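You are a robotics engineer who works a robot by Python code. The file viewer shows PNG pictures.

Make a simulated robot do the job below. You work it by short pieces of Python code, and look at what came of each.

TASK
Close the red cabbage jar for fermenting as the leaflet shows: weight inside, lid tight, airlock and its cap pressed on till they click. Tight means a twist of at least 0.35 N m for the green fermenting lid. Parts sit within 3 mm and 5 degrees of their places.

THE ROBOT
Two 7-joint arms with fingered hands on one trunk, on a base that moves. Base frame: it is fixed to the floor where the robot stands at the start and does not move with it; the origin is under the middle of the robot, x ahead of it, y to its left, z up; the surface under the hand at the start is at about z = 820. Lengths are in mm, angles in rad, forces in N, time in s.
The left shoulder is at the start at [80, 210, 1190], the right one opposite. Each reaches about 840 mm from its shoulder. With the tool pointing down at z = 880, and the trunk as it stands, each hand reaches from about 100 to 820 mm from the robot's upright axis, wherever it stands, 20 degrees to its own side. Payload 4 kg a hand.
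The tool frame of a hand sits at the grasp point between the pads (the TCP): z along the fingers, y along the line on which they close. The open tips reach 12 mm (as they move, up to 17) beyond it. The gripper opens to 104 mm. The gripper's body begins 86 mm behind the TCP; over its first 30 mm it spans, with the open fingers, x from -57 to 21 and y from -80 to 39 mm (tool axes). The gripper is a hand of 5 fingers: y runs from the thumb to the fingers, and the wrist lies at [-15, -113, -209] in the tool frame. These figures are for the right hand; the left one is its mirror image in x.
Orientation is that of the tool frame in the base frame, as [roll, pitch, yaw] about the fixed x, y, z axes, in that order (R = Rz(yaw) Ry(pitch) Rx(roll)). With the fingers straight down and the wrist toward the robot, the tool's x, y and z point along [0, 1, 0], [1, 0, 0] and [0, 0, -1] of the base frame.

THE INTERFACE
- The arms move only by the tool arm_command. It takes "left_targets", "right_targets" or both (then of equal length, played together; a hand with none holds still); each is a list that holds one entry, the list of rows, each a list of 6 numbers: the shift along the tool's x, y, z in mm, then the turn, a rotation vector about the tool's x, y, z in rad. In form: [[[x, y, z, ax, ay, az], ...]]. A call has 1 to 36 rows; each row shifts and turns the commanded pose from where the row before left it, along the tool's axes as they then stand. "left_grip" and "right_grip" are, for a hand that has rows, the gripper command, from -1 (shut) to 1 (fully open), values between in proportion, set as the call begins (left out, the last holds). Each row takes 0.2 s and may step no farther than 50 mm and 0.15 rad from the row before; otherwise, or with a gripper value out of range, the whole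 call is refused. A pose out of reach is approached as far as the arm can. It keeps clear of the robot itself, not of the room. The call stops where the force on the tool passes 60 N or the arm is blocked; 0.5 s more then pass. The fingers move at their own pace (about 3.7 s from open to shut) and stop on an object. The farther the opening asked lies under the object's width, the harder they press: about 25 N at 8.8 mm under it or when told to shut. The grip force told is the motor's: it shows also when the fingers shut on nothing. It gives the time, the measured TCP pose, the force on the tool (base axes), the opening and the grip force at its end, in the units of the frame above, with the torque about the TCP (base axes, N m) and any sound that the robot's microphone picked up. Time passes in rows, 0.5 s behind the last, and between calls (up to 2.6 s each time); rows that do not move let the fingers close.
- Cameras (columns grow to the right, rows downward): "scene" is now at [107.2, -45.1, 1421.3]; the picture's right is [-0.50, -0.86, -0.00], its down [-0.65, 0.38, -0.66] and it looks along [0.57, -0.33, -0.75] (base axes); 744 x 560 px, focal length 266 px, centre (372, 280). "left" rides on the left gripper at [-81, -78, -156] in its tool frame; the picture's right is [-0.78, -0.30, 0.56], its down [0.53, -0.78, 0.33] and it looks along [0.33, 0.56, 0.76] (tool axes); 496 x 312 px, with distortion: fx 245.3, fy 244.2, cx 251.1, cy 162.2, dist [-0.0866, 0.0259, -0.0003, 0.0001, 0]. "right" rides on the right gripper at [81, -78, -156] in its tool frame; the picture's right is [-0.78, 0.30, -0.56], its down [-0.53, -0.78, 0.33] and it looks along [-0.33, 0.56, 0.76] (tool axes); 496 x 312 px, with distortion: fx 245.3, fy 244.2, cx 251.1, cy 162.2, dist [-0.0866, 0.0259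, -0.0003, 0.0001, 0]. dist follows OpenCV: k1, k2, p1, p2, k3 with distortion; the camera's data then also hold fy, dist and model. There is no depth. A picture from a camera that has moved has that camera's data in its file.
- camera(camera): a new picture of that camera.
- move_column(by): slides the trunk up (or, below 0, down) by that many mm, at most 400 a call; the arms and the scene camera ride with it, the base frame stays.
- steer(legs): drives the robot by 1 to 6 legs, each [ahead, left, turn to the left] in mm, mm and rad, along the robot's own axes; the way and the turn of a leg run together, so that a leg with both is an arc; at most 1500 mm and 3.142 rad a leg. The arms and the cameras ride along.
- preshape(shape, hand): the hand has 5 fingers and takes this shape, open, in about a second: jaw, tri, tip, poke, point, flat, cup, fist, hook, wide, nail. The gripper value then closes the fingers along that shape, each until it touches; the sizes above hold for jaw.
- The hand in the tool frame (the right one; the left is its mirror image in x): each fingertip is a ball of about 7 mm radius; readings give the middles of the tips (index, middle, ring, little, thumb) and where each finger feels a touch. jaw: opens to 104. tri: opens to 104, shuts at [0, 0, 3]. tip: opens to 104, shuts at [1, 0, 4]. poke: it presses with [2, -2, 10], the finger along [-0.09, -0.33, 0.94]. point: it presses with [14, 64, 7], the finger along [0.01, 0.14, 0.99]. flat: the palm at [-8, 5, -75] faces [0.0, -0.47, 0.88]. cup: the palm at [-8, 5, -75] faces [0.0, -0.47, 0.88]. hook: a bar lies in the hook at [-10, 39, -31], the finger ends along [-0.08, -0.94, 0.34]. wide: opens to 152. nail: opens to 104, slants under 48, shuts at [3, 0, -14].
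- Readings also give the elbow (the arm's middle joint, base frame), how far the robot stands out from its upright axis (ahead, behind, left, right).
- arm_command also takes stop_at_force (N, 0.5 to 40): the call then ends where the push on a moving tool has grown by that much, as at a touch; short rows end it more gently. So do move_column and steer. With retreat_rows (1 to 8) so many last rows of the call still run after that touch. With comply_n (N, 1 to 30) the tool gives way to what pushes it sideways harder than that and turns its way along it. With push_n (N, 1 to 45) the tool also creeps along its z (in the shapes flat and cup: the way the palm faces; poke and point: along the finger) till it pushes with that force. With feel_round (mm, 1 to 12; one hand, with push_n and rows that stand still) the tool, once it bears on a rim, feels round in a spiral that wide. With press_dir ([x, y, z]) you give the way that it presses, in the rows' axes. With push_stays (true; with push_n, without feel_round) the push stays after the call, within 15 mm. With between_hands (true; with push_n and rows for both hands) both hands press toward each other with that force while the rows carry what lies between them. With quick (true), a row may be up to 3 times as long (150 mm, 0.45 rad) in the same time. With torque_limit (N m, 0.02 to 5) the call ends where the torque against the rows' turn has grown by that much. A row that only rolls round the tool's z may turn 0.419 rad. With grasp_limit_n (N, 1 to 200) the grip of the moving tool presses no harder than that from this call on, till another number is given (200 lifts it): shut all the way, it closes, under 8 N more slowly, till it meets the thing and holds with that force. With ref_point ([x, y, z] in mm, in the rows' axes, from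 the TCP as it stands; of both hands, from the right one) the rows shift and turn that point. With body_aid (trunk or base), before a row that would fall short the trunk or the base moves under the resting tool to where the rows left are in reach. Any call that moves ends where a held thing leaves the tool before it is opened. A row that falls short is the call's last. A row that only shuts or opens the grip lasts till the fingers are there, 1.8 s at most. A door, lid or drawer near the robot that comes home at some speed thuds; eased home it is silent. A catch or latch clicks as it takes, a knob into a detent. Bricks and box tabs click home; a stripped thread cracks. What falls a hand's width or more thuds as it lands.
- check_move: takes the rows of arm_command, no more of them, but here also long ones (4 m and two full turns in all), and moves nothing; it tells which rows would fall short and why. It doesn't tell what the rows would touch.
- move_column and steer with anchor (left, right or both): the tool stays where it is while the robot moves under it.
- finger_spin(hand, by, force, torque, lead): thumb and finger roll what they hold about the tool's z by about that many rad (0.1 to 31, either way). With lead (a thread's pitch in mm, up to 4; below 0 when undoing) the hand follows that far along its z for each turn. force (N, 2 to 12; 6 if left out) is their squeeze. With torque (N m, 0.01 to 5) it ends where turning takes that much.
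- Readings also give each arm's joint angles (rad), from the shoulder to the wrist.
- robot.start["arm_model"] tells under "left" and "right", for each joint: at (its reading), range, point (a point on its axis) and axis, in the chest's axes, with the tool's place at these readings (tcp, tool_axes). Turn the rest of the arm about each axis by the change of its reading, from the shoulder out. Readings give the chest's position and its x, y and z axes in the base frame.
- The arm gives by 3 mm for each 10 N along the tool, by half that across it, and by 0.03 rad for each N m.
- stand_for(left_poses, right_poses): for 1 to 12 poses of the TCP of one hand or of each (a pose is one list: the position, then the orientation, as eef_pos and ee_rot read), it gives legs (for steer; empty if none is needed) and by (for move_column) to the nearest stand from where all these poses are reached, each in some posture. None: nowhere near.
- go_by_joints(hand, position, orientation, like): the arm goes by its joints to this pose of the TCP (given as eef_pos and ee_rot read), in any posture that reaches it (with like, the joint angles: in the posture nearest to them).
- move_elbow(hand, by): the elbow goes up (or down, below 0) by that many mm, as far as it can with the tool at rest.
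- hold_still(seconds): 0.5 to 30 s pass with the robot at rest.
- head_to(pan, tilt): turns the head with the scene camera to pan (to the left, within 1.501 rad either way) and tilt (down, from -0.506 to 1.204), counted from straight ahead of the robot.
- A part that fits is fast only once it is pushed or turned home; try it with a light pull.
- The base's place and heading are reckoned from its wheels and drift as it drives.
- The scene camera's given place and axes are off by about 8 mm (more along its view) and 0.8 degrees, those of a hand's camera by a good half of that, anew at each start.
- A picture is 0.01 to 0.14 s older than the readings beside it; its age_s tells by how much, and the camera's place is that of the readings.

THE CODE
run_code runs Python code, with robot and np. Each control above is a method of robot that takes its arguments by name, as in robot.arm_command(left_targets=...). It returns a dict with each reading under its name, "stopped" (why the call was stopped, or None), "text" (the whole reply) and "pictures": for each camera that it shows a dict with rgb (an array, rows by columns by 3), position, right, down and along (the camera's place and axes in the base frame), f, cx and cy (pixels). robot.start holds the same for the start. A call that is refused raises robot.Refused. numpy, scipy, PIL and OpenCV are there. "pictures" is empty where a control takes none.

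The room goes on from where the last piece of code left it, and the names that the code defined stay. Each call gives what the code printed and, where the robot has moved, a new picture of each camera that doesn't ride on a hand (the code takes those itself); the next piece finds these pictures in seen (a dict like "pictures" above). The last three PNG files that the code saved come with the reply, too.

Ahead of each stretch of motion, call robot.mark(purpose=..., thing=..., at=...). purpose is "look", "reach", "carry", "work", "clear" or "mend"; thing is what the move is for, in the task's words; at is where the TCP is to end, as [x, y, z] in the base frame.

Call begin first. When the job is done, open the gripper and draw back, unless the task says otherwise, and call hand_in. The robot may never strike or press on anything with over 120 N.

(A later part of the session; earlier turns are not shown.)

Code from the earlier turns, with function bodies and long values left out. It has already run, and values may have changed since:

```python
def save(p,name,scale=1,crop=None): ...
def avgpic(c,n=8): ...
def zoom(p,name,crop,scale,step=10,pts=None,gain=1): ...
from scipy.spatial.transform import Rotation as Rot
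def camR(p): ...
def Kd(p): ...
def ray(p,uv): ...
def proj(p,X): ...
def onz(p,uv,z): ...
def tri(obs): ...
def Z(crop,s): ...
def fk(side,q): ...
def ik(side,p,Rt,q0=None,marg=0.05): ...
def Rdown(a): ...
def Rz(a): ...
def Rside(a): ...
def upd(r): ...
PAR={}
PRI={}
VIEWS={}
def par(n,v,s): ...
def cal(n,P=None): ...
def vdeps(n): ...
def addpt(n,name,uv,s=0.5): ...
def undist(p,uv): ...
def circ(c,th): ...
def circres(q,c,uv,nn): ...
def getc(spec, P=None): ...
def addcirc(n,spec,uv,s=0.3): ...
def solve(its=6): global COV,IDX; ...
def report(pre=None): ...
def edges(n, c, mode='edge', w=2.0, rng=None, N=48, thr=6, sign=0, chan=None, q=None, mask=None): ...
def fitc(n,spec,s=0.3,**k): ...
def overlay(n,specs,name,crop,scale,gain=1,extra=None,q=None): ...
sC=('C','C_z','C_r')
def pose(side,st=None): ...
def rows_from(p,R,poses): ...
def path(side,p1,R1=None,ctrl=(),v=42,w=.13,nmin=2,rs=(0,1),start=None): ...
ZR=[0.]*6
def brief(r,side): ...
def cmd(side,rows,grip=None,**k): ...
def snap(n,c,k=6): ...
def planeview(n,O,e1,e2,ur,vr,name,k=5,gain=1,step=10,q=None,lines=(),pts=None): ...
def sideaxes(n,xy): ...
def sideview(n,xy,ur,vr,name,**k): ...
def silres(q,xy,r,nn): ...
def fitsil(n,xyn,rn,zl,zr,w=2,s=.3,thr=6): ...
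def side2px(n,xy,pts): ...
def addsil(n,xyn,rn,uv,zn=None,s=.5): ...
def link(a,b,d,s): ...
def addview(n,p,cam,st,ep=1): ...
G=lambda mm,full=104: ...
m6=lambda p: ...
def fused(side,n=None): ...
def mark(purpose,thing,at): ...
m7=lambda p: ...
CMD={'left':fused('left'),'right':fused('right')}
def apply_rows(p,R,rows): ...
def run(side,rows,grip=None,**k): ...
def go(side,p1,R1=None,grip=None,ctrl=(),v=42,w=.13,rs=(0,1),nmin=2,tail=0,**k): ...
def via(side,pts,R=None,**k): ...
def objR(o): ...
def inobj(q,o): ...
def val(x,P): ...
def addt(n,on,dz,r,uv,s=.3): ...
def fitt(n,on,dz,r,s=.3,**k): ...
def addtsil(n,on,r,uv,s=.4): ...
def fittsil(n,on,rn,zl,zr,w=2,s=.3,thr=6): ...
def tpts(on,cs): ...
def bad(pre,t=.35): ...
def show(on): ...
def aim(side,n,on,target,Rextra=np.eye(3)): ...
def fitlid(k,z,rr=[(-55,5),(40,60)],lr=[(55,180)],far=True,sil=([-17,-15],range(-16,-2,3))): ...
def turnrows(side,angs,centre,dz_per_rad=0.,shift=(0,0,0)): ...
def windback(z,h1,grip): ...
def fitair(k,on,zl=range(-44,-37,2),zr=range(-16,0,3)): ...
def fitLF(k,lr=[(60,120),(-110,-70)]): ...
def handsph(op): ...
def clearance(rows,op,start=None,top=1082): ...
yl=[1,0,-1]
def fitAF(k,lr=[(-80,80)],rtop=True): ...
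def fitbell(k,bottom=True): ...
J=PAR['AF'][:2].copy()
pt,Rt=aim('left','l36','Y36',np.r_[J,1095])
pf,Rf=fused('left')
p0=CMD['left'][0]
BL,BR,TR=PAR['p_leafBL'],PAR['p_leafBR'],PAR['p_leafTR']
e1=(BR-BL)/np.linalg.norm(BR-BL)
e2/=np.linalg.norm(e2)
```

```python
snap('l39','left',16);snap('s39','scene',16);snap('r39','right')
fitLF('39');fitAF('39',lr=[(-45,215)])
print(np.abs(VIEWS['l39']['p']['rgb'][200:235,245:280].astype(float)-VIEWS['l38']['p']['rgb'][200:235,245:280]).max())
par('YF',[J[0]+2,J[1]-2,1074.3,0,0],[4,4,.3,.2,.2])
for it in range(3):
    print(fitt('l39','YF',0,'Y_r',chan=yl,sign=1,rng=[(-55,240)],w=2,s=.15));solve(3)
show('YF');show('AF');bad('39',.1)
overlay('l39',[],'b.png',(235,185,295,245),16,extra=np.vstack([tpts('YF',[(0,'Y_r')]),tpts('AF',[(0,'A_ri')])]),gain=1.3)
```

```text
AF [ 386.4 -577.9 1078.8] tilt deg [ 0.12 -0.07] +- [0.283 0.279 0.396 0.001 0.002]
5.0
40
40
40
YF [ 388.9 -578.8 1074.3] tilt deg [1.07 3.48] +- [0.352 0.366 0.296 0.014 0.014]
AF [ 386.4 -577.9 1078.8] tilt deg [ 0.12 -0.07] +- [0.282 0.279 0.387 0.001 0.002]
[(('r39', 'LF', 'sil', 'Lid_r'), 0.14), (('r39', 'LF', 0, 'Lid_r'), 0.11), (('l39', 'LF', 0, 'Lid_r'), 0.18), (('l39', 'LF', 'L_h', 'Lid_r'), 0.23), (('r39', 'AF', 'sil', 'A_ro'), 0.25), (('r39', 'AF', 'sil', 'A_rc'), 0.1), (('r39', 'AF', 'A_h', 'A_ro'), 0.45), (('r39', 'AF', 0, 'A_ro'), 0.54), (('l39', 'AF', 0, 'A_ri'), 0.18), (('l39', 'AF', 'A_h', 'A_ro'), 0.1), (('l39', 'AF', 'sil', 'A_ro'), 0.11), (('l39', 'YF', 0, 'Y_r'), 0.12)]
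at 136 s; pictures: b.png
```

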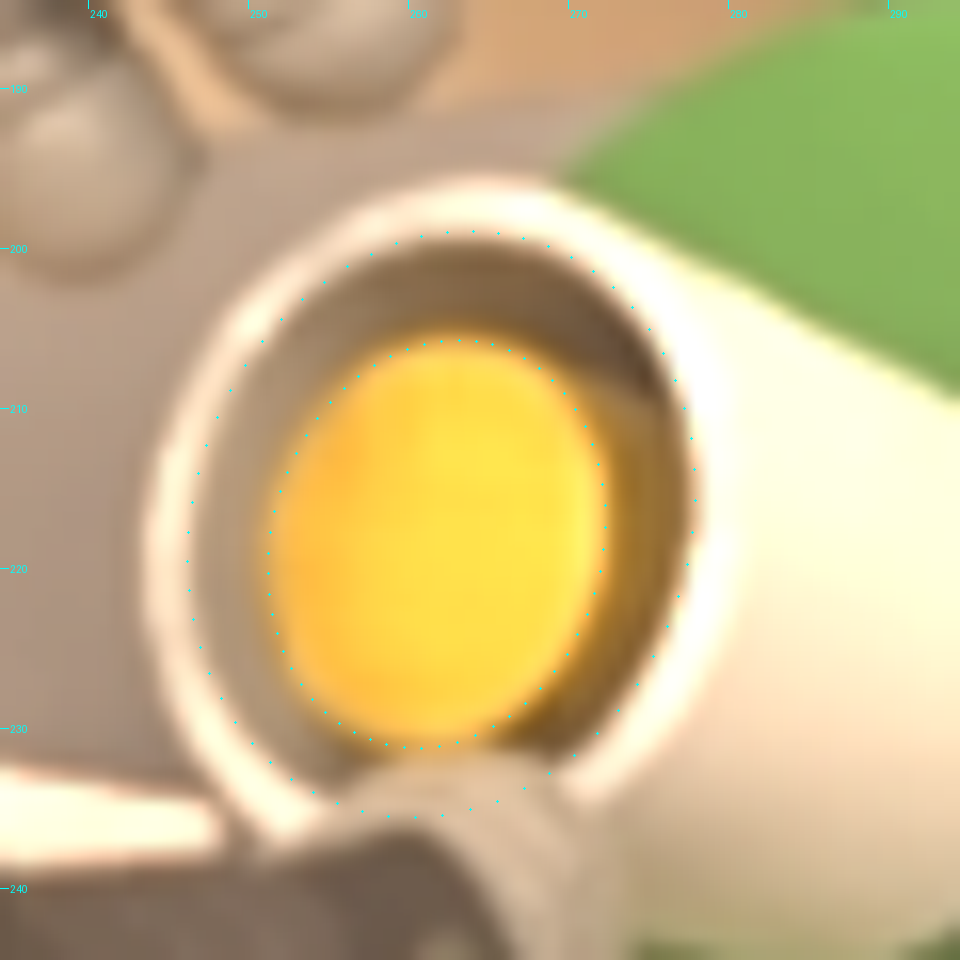

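```python
Rc=Rdown(np.radians(-27))
mark('clear','yellow bell of the airlock',np.r_[J+[2,12],1118])
r=go('left',np.r_[J+[2,12],1118],Rc,ctrl=[np.r_[J,1116]],grip=G(56),rs=(.12,1),w=.14)
snap('l40','left',16);snap('r40','right');snap('s40','scene',16)
fitLF('40');fitAF('40',lr=[(-180,179)])
overlay('l40',[],'b.png',(235,185,315,265),12,extra=np.vstack([tpts('YF',[(0,'Y_r')]),tpts('AF',[(0,'A_ri')])]))
PRI['YF']=(PRI['YF'][0],np.array([4,4,4,.2,.2]))
for it in range(3):
    print(fitt('l40','YF',0,'Y_r',chan=yl,sign=1,w=2.5,s=.15));solve(3)
show('YF');show('AF');bad('40',.2)
overlay('l40',[],'c.png',(235,185,315,265),12,extra=np.vstack([tpts('YF',[(0,'Y_r')]),tpts('AF',[(0,'A_ri')])]))
```

```text
t 138.5 left [ 388.  -564.4 1118.9] yhead -27.3 z [ 0.002 -0.003 -1.   ] F [-0.9, 0.4, 0.7] T [0.01, -0.03, 0.03] open 54.8 grip 0.1 | stopped: None
    left_fingertips: [[-9.0, 34.4, 5.3], [9.6, 34.7, 3.1], [25.2, -7.2, -54.6], [35.5, -8.2, -62.3], [0.2, -36.4, 3.0]]
    left_joint angles: [-0.883, 0.988, 0.182, 1.36, -0.71, -1.838, 0.62]
    right_touch: [[7.0, 54.4, 1.9], [-9.7, 55.8, 3.7], [-26.6, 53.7, 1.7], [-43.5, 47.0, -18.3], [0.5, -66.2, -5.0]]
    left joints allow a turn about the tool's z of: [2.793, -1.222]
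    stops so far: 1
    fused [ 388.041 -565.724 1118.639] cmd [ 388.386 -565.678 1118.192]
AF [ 386.4 -577.9 1078.8] tilt deg [ 0.09 -0.1 ] +- [0.263 0.26  0.384 0.001 0.002]
48
48
48
YF [ 388.8 -578.8 1074.3] tilt deg [1.64 2.2 ] +- [0.28  0.265 0.446 0.01  0.01 ]
AF [ 386.3 -577.9 1078.8] tilt deg [ 0.1  -0.11] +- [0.263 0.259 0.391 0.001 0.002]
[(('l40', 'LF', 'L_h', 'Lid_r'), 0.32), (('r40', 'AF', 'sil', 'A_ro'), 0.46), (('r40', 'AF', 'A_h', 'A_ro'), 0.42), (('r40', 'AF', 0, 'A_ro'), 0.32)]
at 138 s; pictures: scene, b.png, c.png
```

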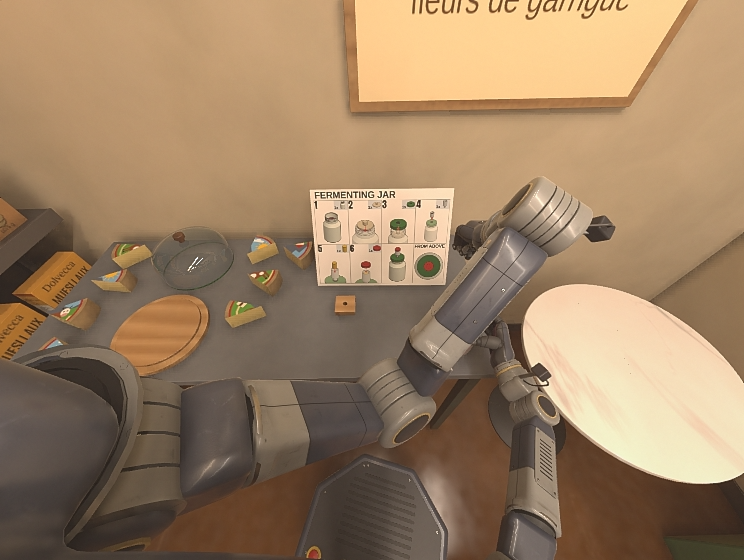

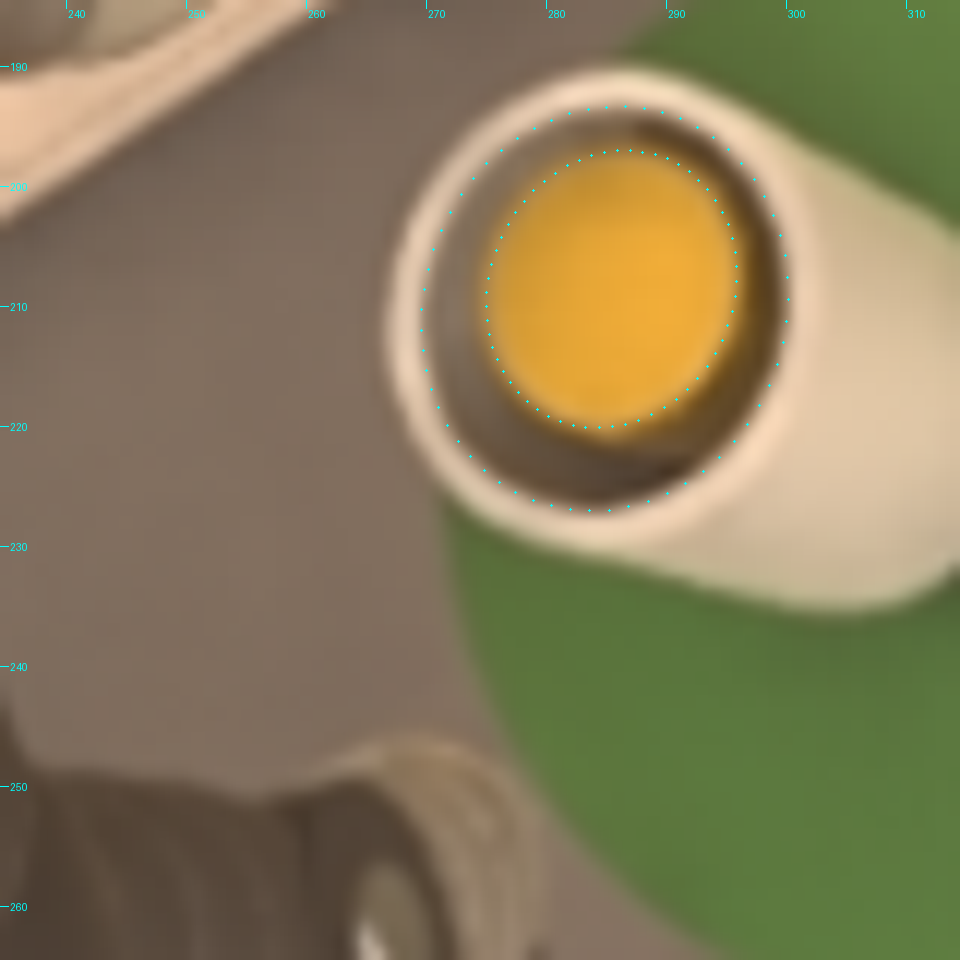

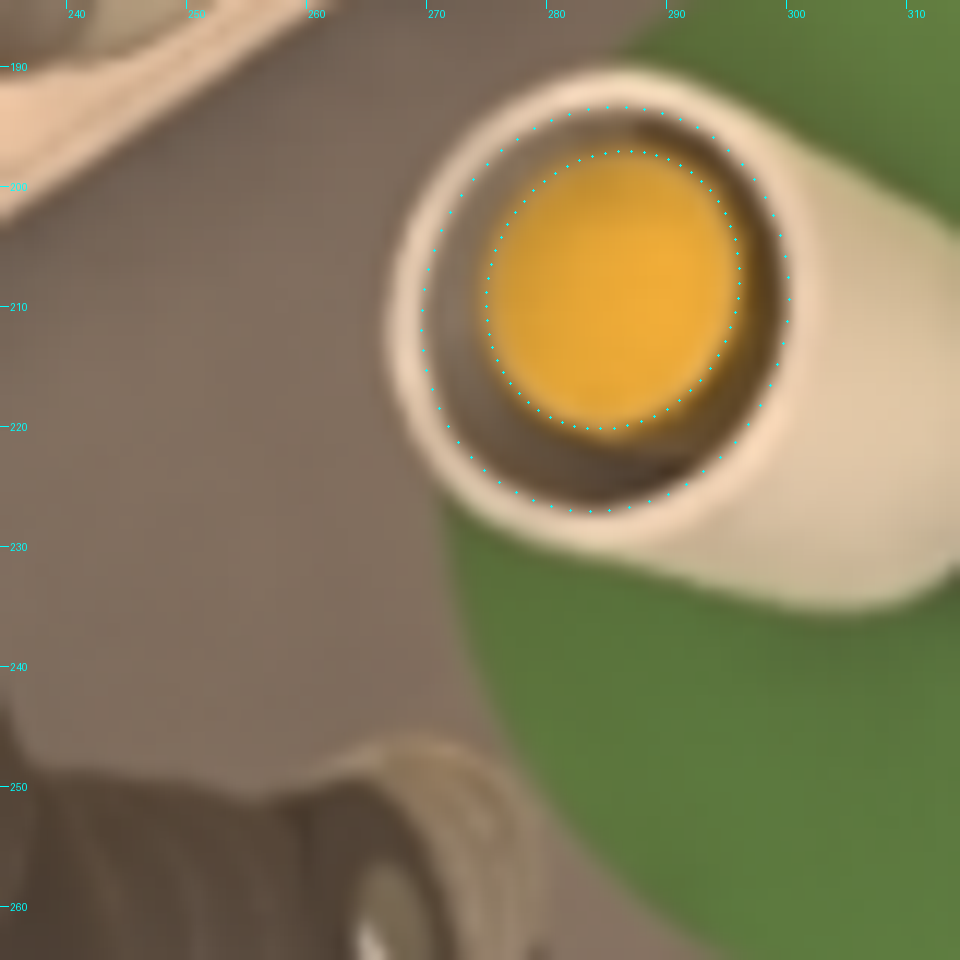

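```python
J=PAR['AF'][:2].copy();off=PAR['YF'][:2]-J;print(off)
mark('mend','yellow bell of the airlock',np.r_[J,1074.3]-Rc@[-14,64,7])
r=upd(robot.preshape(shape='point',hand='left'));brief(r,'left')
tip=np.array(r['left_fingertips'][0]);tip=.5*tip+.5*np.array([-14,63,0])
r=go('left',np.r_[J+off/2,1074.3+7+9]-Rc@tip,Rc,ctrl=[np.r_[J,1118]-Rc@tip],v=22)
snap('l41','left',10);snap('r41','right')
fitLF('41');fitAF('41',lr=None)
p,R=fused('left');tw=p+R@np.array(r['left_fingertips'][0]);print(tw)
overlay('l41',[],'b.png',(210,110,290,190),12,extra=np.vstack([tpts('YF',[(0,'Y_r')]),tpts('AF',[(0,'A_ri')]),tw]))
sideview('r41',J,(-30,30),(1060,1115),'a.png',k=12,step=5)
```

```text
[ 2.48  -0.923]
t 140.1 left [ 388.1 -564.3 1118.9] yhead -27.3 z [ 0.003 -0.003 -1.   ] F [0.3, 0.0, -0.6] T [-0.02, -0.03, 0.03] open 0.1 grip 0.1 | stopped: None
    left_fingertips: [[-13.9, 65.4, -1.9], [9.2, -7.6, -51.5], [25.2, -11.1, -57.2], [38.1, -10.9, -60.6], [-19.1, 33.2, -27.1]]
    left_joint angles: [-0.883, 0.988, 0.182, 1.36, -0.71, -1.838, 0.618]
    right_touch: [[6.8, 54.3, 1.8], [-9.5, 56.0, 3.6], [-26.7, 54.2, 1.2], [-42.9, 46.2, -17.8], [0.6, -65.5, -5.0]]
    stops so far: 1
t 141.8 left [ 337.2 -538.6 1089.8] yhead -27.0 z [ 0.003 -0.002 -1.   ] F [-0.8, 0.4, -0.4] T [-0.01, -0.03, 0.01] open 95.9 grip 0.0 | stopped: None
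    left_fingertips: [[-13.9, 61.9, -1.5], [9.1, -7.6, -57.2], [25.1, -9.9, -63.1], [37.2, -10.1, -67.3], [-16.7, 29.4, -27.6]]
    left_joint angles: [-1.007, 0.85, 0.176, 1.503, -0.752, -1.894, 0.7]
    right_touch: [[7.2, 53.8, 2.5], [-9.9, 55.0, 4.0], [-26.9, 54.2, 1.8], [-43.5, 47.0, -17.5], [0.9, -66.5, -3.7]]
    left joints allow a turn about the tool's z of: [3.142, -1.571]
    stops so far: 1
    fused [ 337.311 -537.963 1090.403] cmd [ 336.889 -537.133 1089.666]
AF [ 386.3 -577.8 1078.8] tilt deg [ 0.11 -0.11] +- [0.252 0.247 0.39  0.001 0.002]
[ 386.167 -578.431 1092.102]
r41 right [ 0.04  -0.999  0.   ] fwd [0.999 0.04  0.   ] D 188.2 cam [ 198.258 -585.491 1008.894]
at 142 s; pictures: scene, b.png, a.png
```

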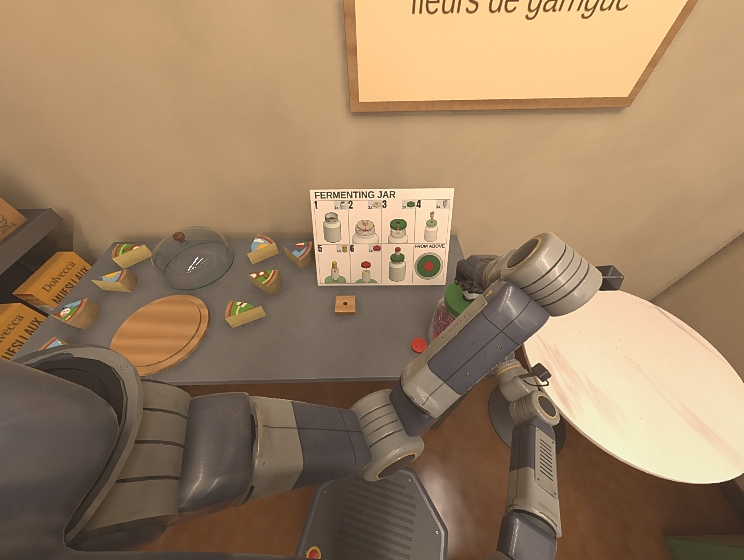

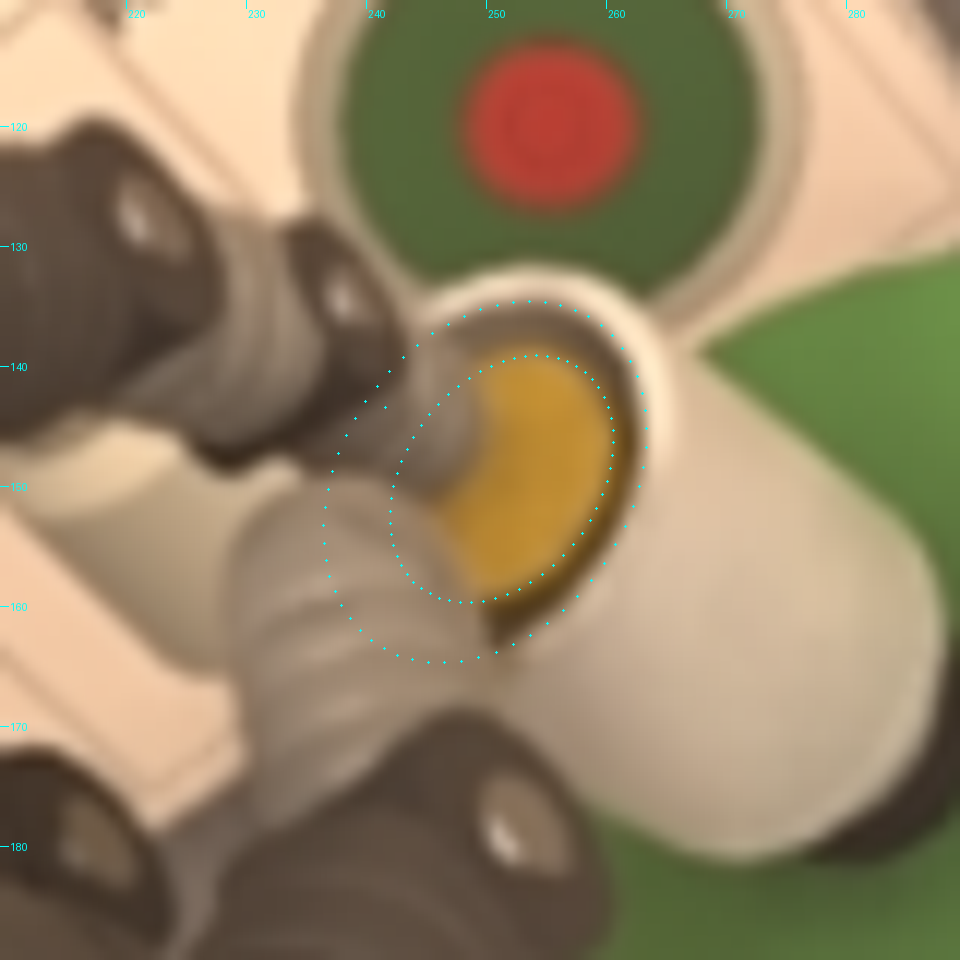

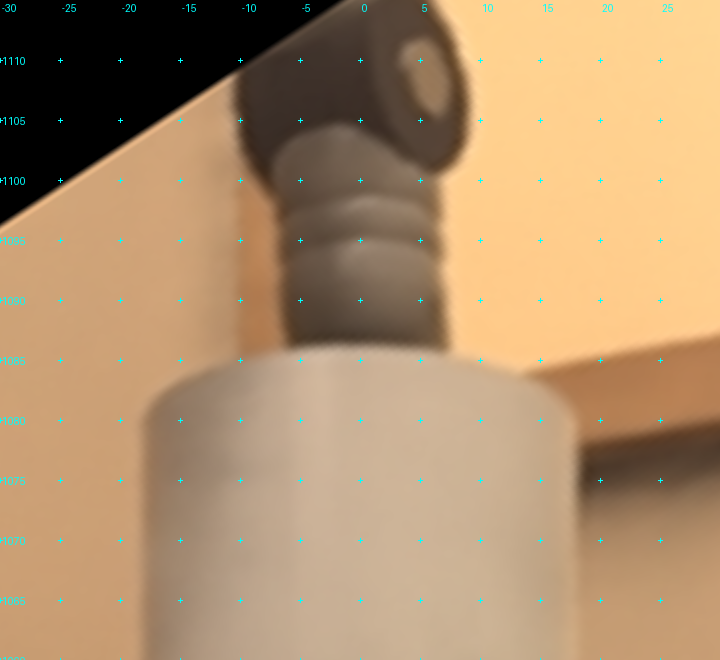

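```python
p0=CMD['left'][0]
r=via('left',[p0+[.8,.2,-d] for d in(3,6,8,9.2,10,10,10,10)])
def chkbell(k,rng=[(-60,100)]):
    snap('l'+k,'left',10);snap('r'+k,'right');fitLF(k);fitAF(k,lr=[(-40,120)])
    on='Y'+k;par(on,[*PAR[LASTY[0]][:2],1074.3,0,0],[4,4,.2,.02,.02]);LASTY[0]=on
    for it in range(3):
        fitt('l'+k,on,0,'Y_r',chan=yl,sign=1,w=3 if it==0 else 1.5,s=.2,rng=rng);solve(2)
    print('bell off',PAR[on][:2]-PAR['AF'][:2]);show(on);bad(k)
    overlay('l'+k,[],'b.png',(210,110,290,190),12,extra=np.vstack([tpts(on,[(0,'Y_r')]),tpts('AF',[(0,'A_ri')])]),gain=1.25)
    sideview('r'+k,J,(-30,30),(1060,1115),'a.png',k=12,step=5)
LASTY=['YF'];chkbell('42')
```

```text
t 143.9 left [ 337.3 -536.  1081.1] yhead -26.7 z [ 0.006 -0.005 -1.   ] F [0.5, 0.7, 2.3] T [-0.11, -0.09, 0.03] open 0.0 grip 0.1 | stopped: None
    left_mean force: [-0.04, 0.38, 2.51]
    left_fingertips: [[-13.5, 63.0, -0.3], [9.1, -7.6, -57.2], [25.1, -9.9, -63.1], [37.2, -10.1, -67.3], [-16.7, 29.4, -27.6]]
    left_touch: [[-14.6, 63.2, 4.9], -, -, -, -]
    left_joint angles: [-1.011, 0.824, 0.176, 1.508, -0.749, -1.874, 0.717]
    right_mean force: [0.69, -0.7, -0.15]
    right_touch: [[7.2, 54.5, 1.3], [-11.2, 55.3, 5.2], [-27.1, 53.8, 2.2], [-42.6, 47.1, -18.7], [1.0, -66.9, -4.9]]
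    left joints allow a turn about the tool's z of: [3.316, -1.571]
    stops so far: 1
    fused [ 336.899 -537.603 1080.802] cmd [ 337.452 -537.134 1080.007]
AF [ 386.4 -577.9 1078.8] tilt deg [ 0.08 -0.07] +- [0.244 0.238 0.389 0.001 0.002]
bell off [ 2.477 -1.25 ]
Y42 [ 388.9 -579.1 1074.3] tilt deg [-0.03 -0.77] +- [0.487 0.266 0.2   0.016 0.019]
[(('r42', 'AF', 'sil', 'A_ro'), 0.38), (('r42', 'AF', 'A_h', 'A_ro'), 0.39), (('r42', 'AF', 0, 'A_ro'), 0.36), (('l42', 'AF', 'sil', 'A_ro'), 0.6)]
r42 right [ 0.041 -0.999  0.   ] fwd [0.999 0.041 0.   ] D 188.2 cam [ 198.275 -585.514 1008.751]
at 144 s; pictures: scene, b.png, a.png
```

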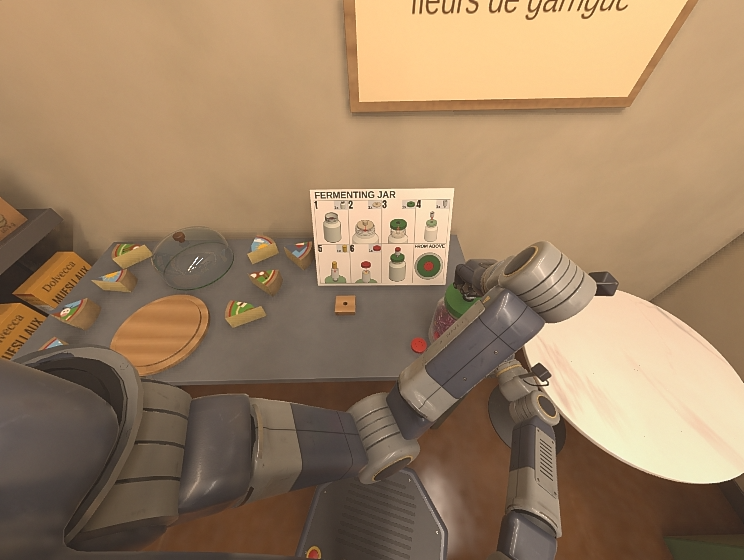

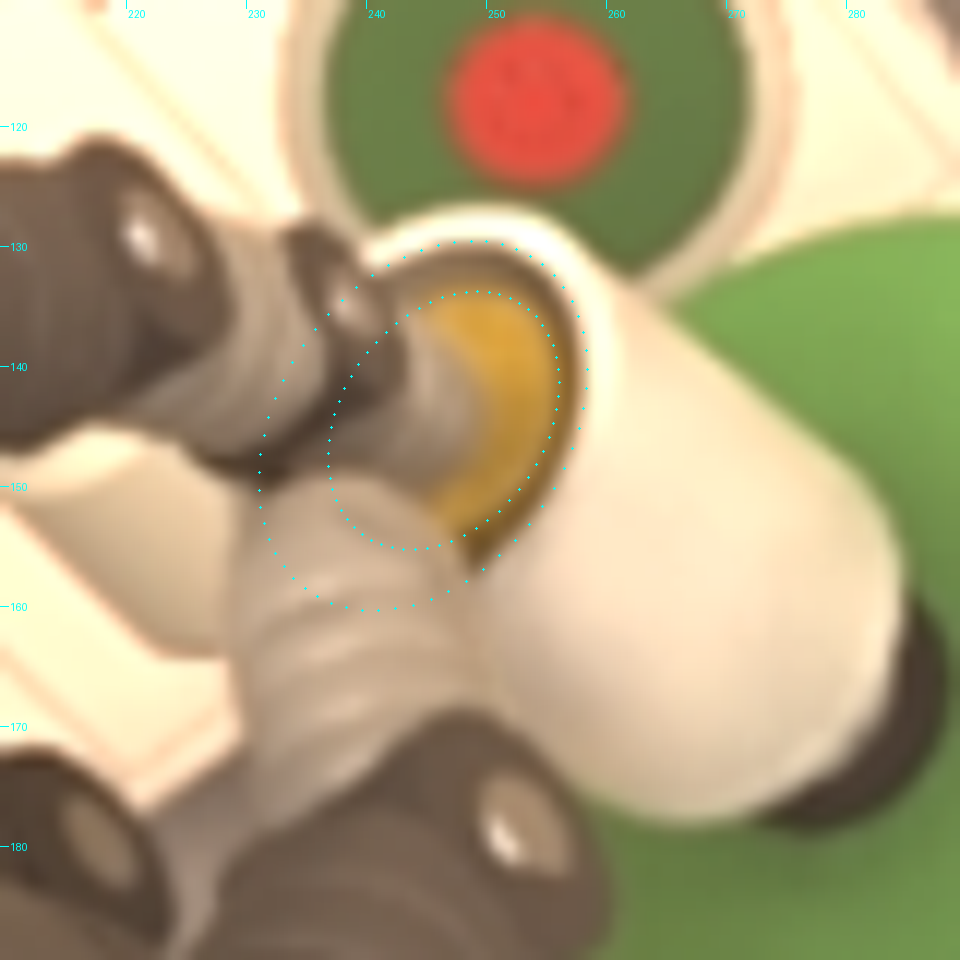

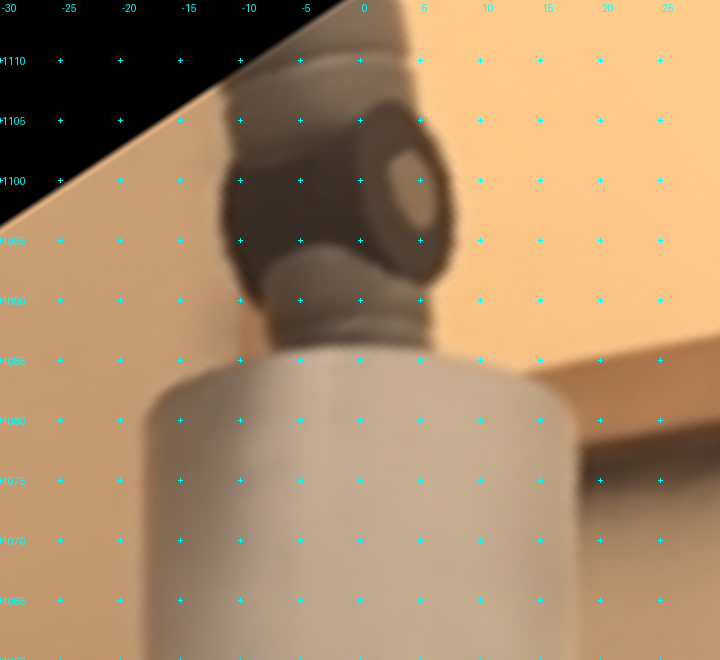

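```python
p0=CMD['left'][0];d=np.array([-2.5,1.0,0.1])
r=via('left',[p0+d*f for f in(.33,.67,1,1,1)])
chkbell('43')
```

```text
t 145.4 left [ 335.8 -536.1 1080.8] yhead -26.7 z [ 0.008 -0.01  -1.   ] F [0.5, -0.9, 3.5] T [-0.12, -0.18, 0.04] open 0.0 grip 0.0 | stopped: None
    left_mean force: [0.55, -0.32, 3.85]
    left_fingertips: [[-13.5, 63.0, -0.3], [9.1, -7.6, -57.2], [25.1, -9.9, -63.1], [37.2, -10.1, -67.3], [-16.7, 29.4, -27.6]]
    left_touch: [[-13.7, 64.5, 5.0], -, -, -, -]
    left_joint angles: [-1.014, 0.819, 0.175, 1.513, -0.75, -1.876, 0.721]
    right_mean force: [0.65, -0.58, 0.22]
    right_touch: [[6.5, 53.7, 1.7], [-10.4, 55.2, 4.7], [-27.0, 53.8, 1.8], [-43.4, 46.7, -18.6], [0.9, -66.0, -4.6]]
    left joints allow a turn about the tool's z of: [3.316, -1.571]
    stops so far: 1
    fused [ 336.345 -536.077 1080.52 ] cmd [ 335.37  -536.117 1080.231]
AF [ 386.5 -577.8 1078.8] tilt deg [ 0.07 -0.08] +- [0.237 0.23  0.385 0.001 0.002]
bell off [ 1.295 -0.737]
Y43 [ 387.8 -578.5 1074.3] tilt deg [-1.54 -0.06] +- [0.486 0.26  0.2   0.016 0.019]
[(('r43', 'AF', 'A_h', 'A_ro'), 0.41), (('r43', 'AF', 0, 'A_ro'), 0.37)]
r43 right [ 0.04  -0.999  0.   ] fwd [0.999 0.04  0.   ] D 188.1 cam [ 198.372 -585.471 1008.682]
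at 145 s; pictures: scene, b.png, a.png
```

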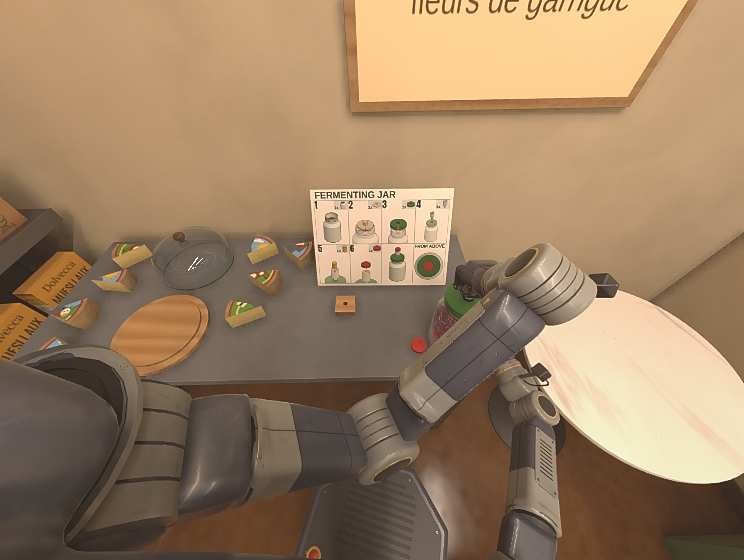

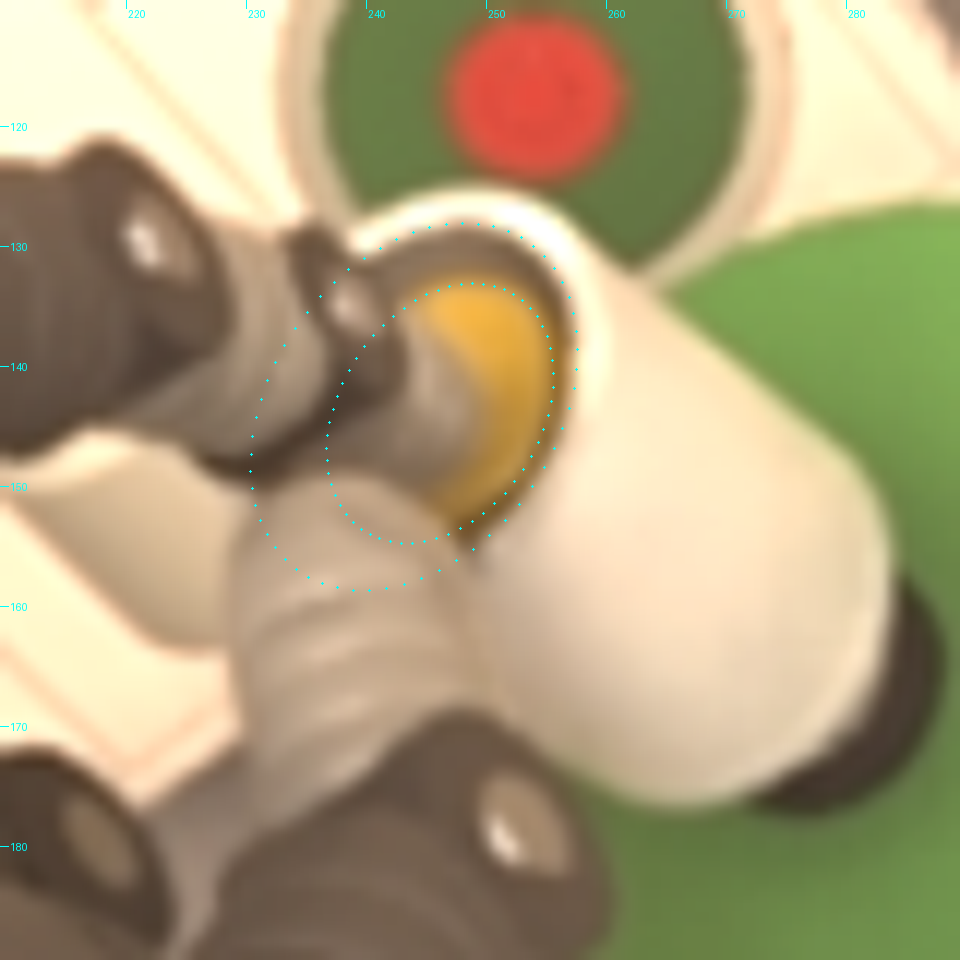

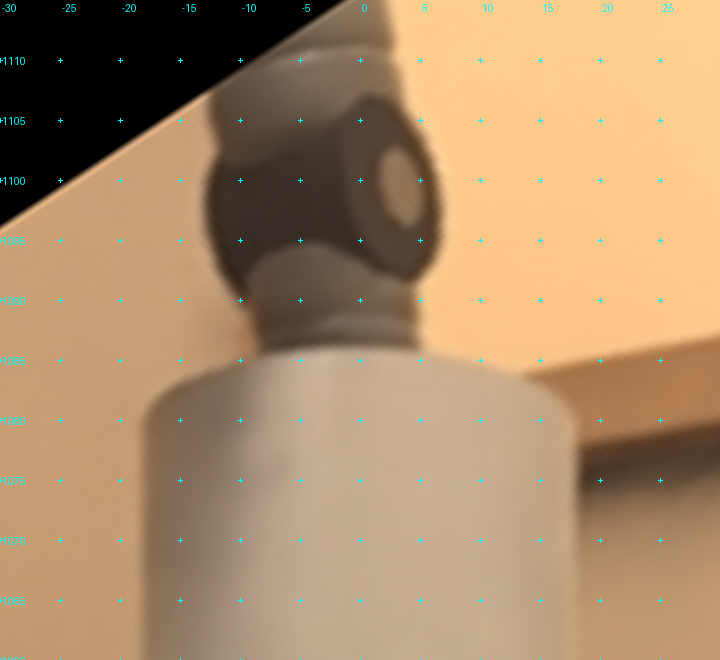

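```python
p0=CMD['left'][0];d=np.array([-1.1,.35,0.2])
r=via('left',[p0+d*.5,p0+d,p0+d+[0,0,1],p0+d+[0,0,3],p0+d+[0,0,8],p0+d+[0,0,18],p0+d+[0,0,30]])
chkbell('44',rng=[(-60,170)])
```

```text
t 147.2 left [ 335.6 -534.4 1109.9] yhead -27.0 z [ 0.001  0.001 -1.   ] F [0.5, -0.6, 0.6] T [0.02, 0.03, 0.04] open 96.2 grip 0.1 | stopped: None
    left_fingertips: [[-13.9, 62.3, 0.1], [9.1, -7.6, -57.2], [25.1, -9.9, -63.1], [37.2, -10.1, -67.3], [-16.7, 29.4, -27.6]]
    left_joint angles: [-1.03, 0.899, 0.197, 1.511, -0.794, -1.929, 0.658]
    right_touch: [[6.9, 54.2, 2.1], [-9.6, 55.1, 4.5], [-26.4, 53.5, 1.3], [-43.4, 47.0, -18.8], [1.3, -66.6, -5.5]]
    left joints allow a turn about the tool's z of: [3.142, -1.396]
    stops so far: 1
    fused [ 334.027 -534.992 1110.377] cmd [ 334.197 -535.534 1110.415]
AF [ 386.4 -577.8 1078.7] tilt deg [ 0.06 -0.06] +- [0.231 0.224 0.382 0.001 0.002]
bell off [-1.176  0.71 ]
Y44 [ 385.3 -577.1 1074.3] tilt deg [0.64 1.5 ] +- [0.417 0.255 0.199 0.016 0.014]
[(('r44', 'AF', 'sil', 'A_ro'), 0.47), (('r44', 'AF', 'A_h', 'A_ro'), 0.42), (('r44', 'AF', 0, 'A_ro'), 0.38)]
r44 right [ 0.041 -0.999  0.   ] fwd [0.999 0.041 0.   ] D 188.2 cam [ 198.257 -585.57  1008.671]
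at 147 s; pictures: scene, b.png, a.png
```

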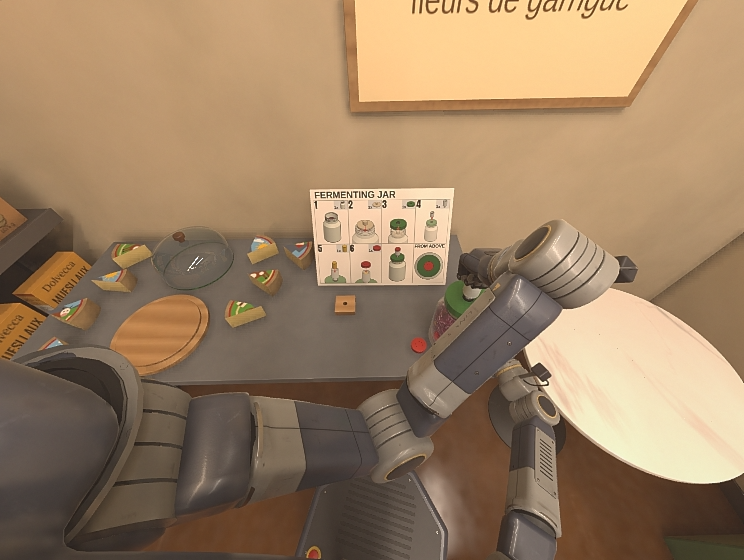

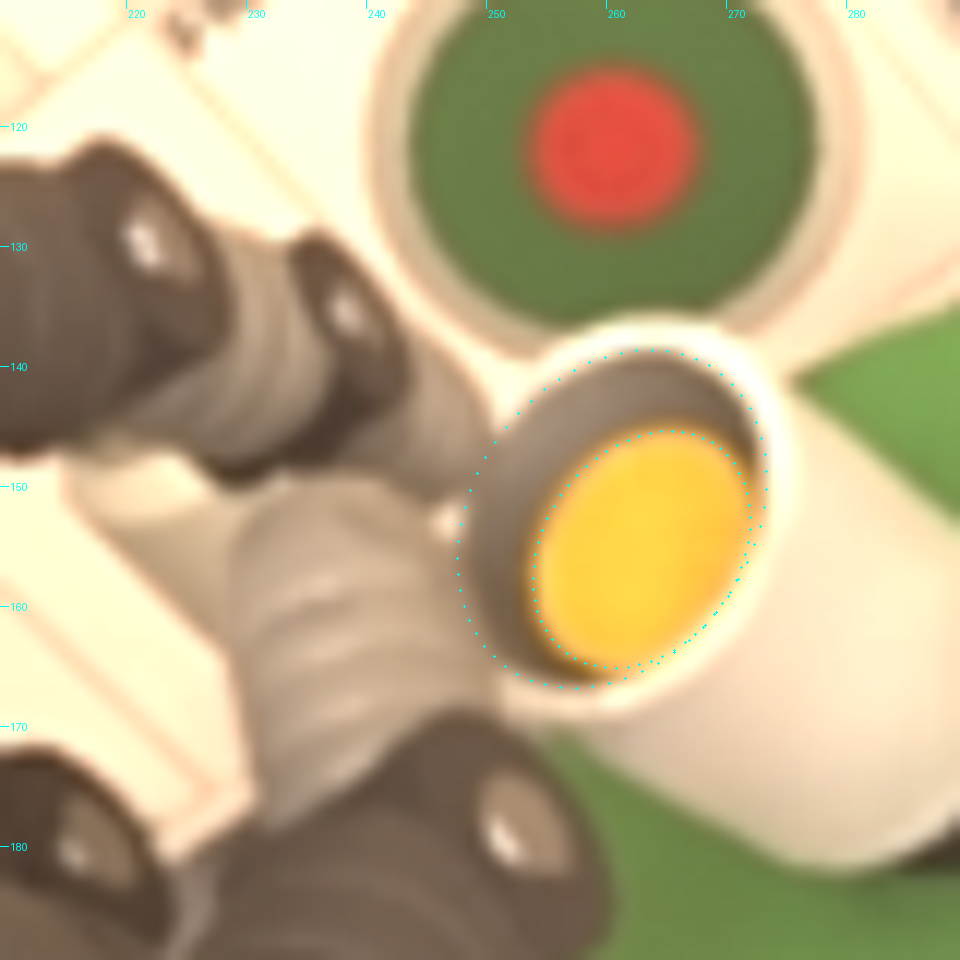

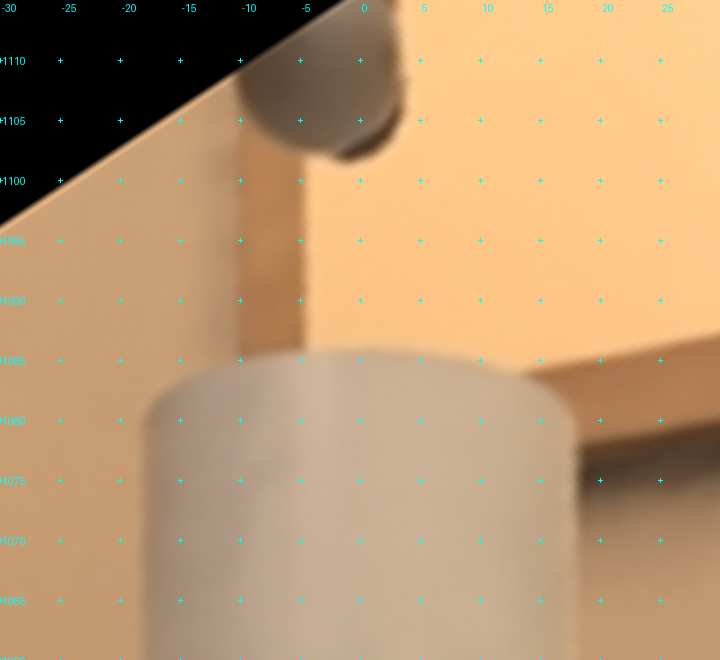

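```python
C=PAR['C'].copy();Rc=Rdown(np.radians(-30));p0=CMD['left'][0]
cC=[p0+[30,75,10],np.r_[C+[4,45],1090],np.r_[C+[3,18],960]];hov=np.r_[C+[.5,3],862]
rows=path('left',hov,Rc,cC,v=30,start=CMD['left'])+rows_from(hov,Rc,[(np.r_[C,831.5],Rc)])
print(clearance(rows,56));print(clearance(rows,104)[:5]);print(robot.check_move(left_targets=[rows])['text'])
```

```text
[[ 338. -527. 1111.  149.   86.   21.  122.]
 [ 346. -509. 1112.  149.   86.   29.  137.]
 [ 361. -485. 1106.  143.   82.   45.  157.]
 [ 376. -468. 1088.  128.   71.   60.  147.]
 [ 387. -459. 1063.  106.   56.   70.  130.]
 [ 394. -457. 1035.   81.   44.   73.  110.]
 [ 399. -458. 1006.   57.   42.   71.   91.]
 [ 401. -461.  977.   36.   39.   69.   73.]
 [ 402. -465.  948.   27.   35.   66.   61.]
 [ 403. -469.  920.   23.   29.   62.   55.]
 [ 403. -474.  891.   18.   24.   57.   45.]
 [ 402. -477.  872.   11.   21.   54.   34.]
 [ 402. -478.  862.   10.   20.   53.   30.]
 [ 402. -481.  832.    7.   17.   50.   29.]]
[[ 338. -527. 1111.  149.   86.   17.  114.]
 [ 346. -509. 1112.  149.   86.   21.  129.]
 [ 361. -485. 1106.  143.   81.   39.  151.]
 [ 376. -468. 1088.  127.   69.   56.  153.]
 [ 387. -459. 1063.  105.   55.   68.  138.]]
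every row is in reach
left fingertips at the last pose, as now bent (base frame): [[448.0, -524.0, 830.0], [400.0, -469.0, 887.0], [405.0, -454.0, 893.0], [412.0, -444.0, 897.0], [419.0, -510.0, 857.0]]
at 147 s; pictures: scene
```

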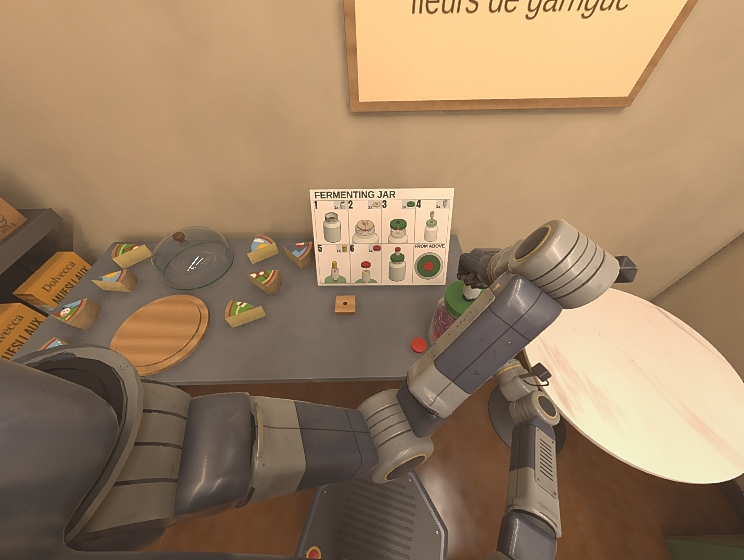

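```python
Rc=Rdown(np.radians(-27));hov=np.r_[C+[1,7],868]
mark('reach','red cap of the airlock',np.r_[C,831.5])
r=upd(robot.preshape(shape='tri',hand='left'))
r=go('left',hov,Rc,ctrl=cC,v=28,grip=G(55))
print(r['right_ft_force'])
snap('l45','left');snap('r45','right');snap('s45','scene')
overlay('l45',[sC,('C','tab','C_r'),np.r_[J,819.3,61.3]],'b.png',(0,0,496,312),2.4)
zoom(VIEWS['s45']['p'],'a.png',(350,260,560,420),5)
```

```text
t 151.6 left [ 399.1 -472.3  864.4] yhead -27.0 z [-0.001  0.002 -1.   ] F [-0.5, -0.2, -0.1] T [0.0, 0.01, -0.02] open 54.8 grip 0.0 | stopped: None
    left_fingertips: [[-9.2, 34.8, 4.3], [9.2, 35.0, 3.9], [24.5, -7.2, -54.8], [35.6, -7.5, -61.4], [0.0, -34.6, 3.1]]
    left_joint angles: [-1.197, 0.318, 0.625, 1.504, -0.653, -1.309, 0.822]
    right_touch: [[6.8, 53.6, 1.1], [-9.8, 55.5, 4.1], [-27.6, 53.4, 1.8], [-43.7, 47.2, -18.0], [1.0, -66.2, -6.0]]
    left joints allow a turn about the tool's z of: [3.665, -2.269]
    stops so far: 1
    fused [ 400.462 -472.446  865.131] cmd [ 401.965 -473.859  867.139]
[0.3, -0.6, 0.1]
at 152 s; pictures: scene, b.png, a.png
```

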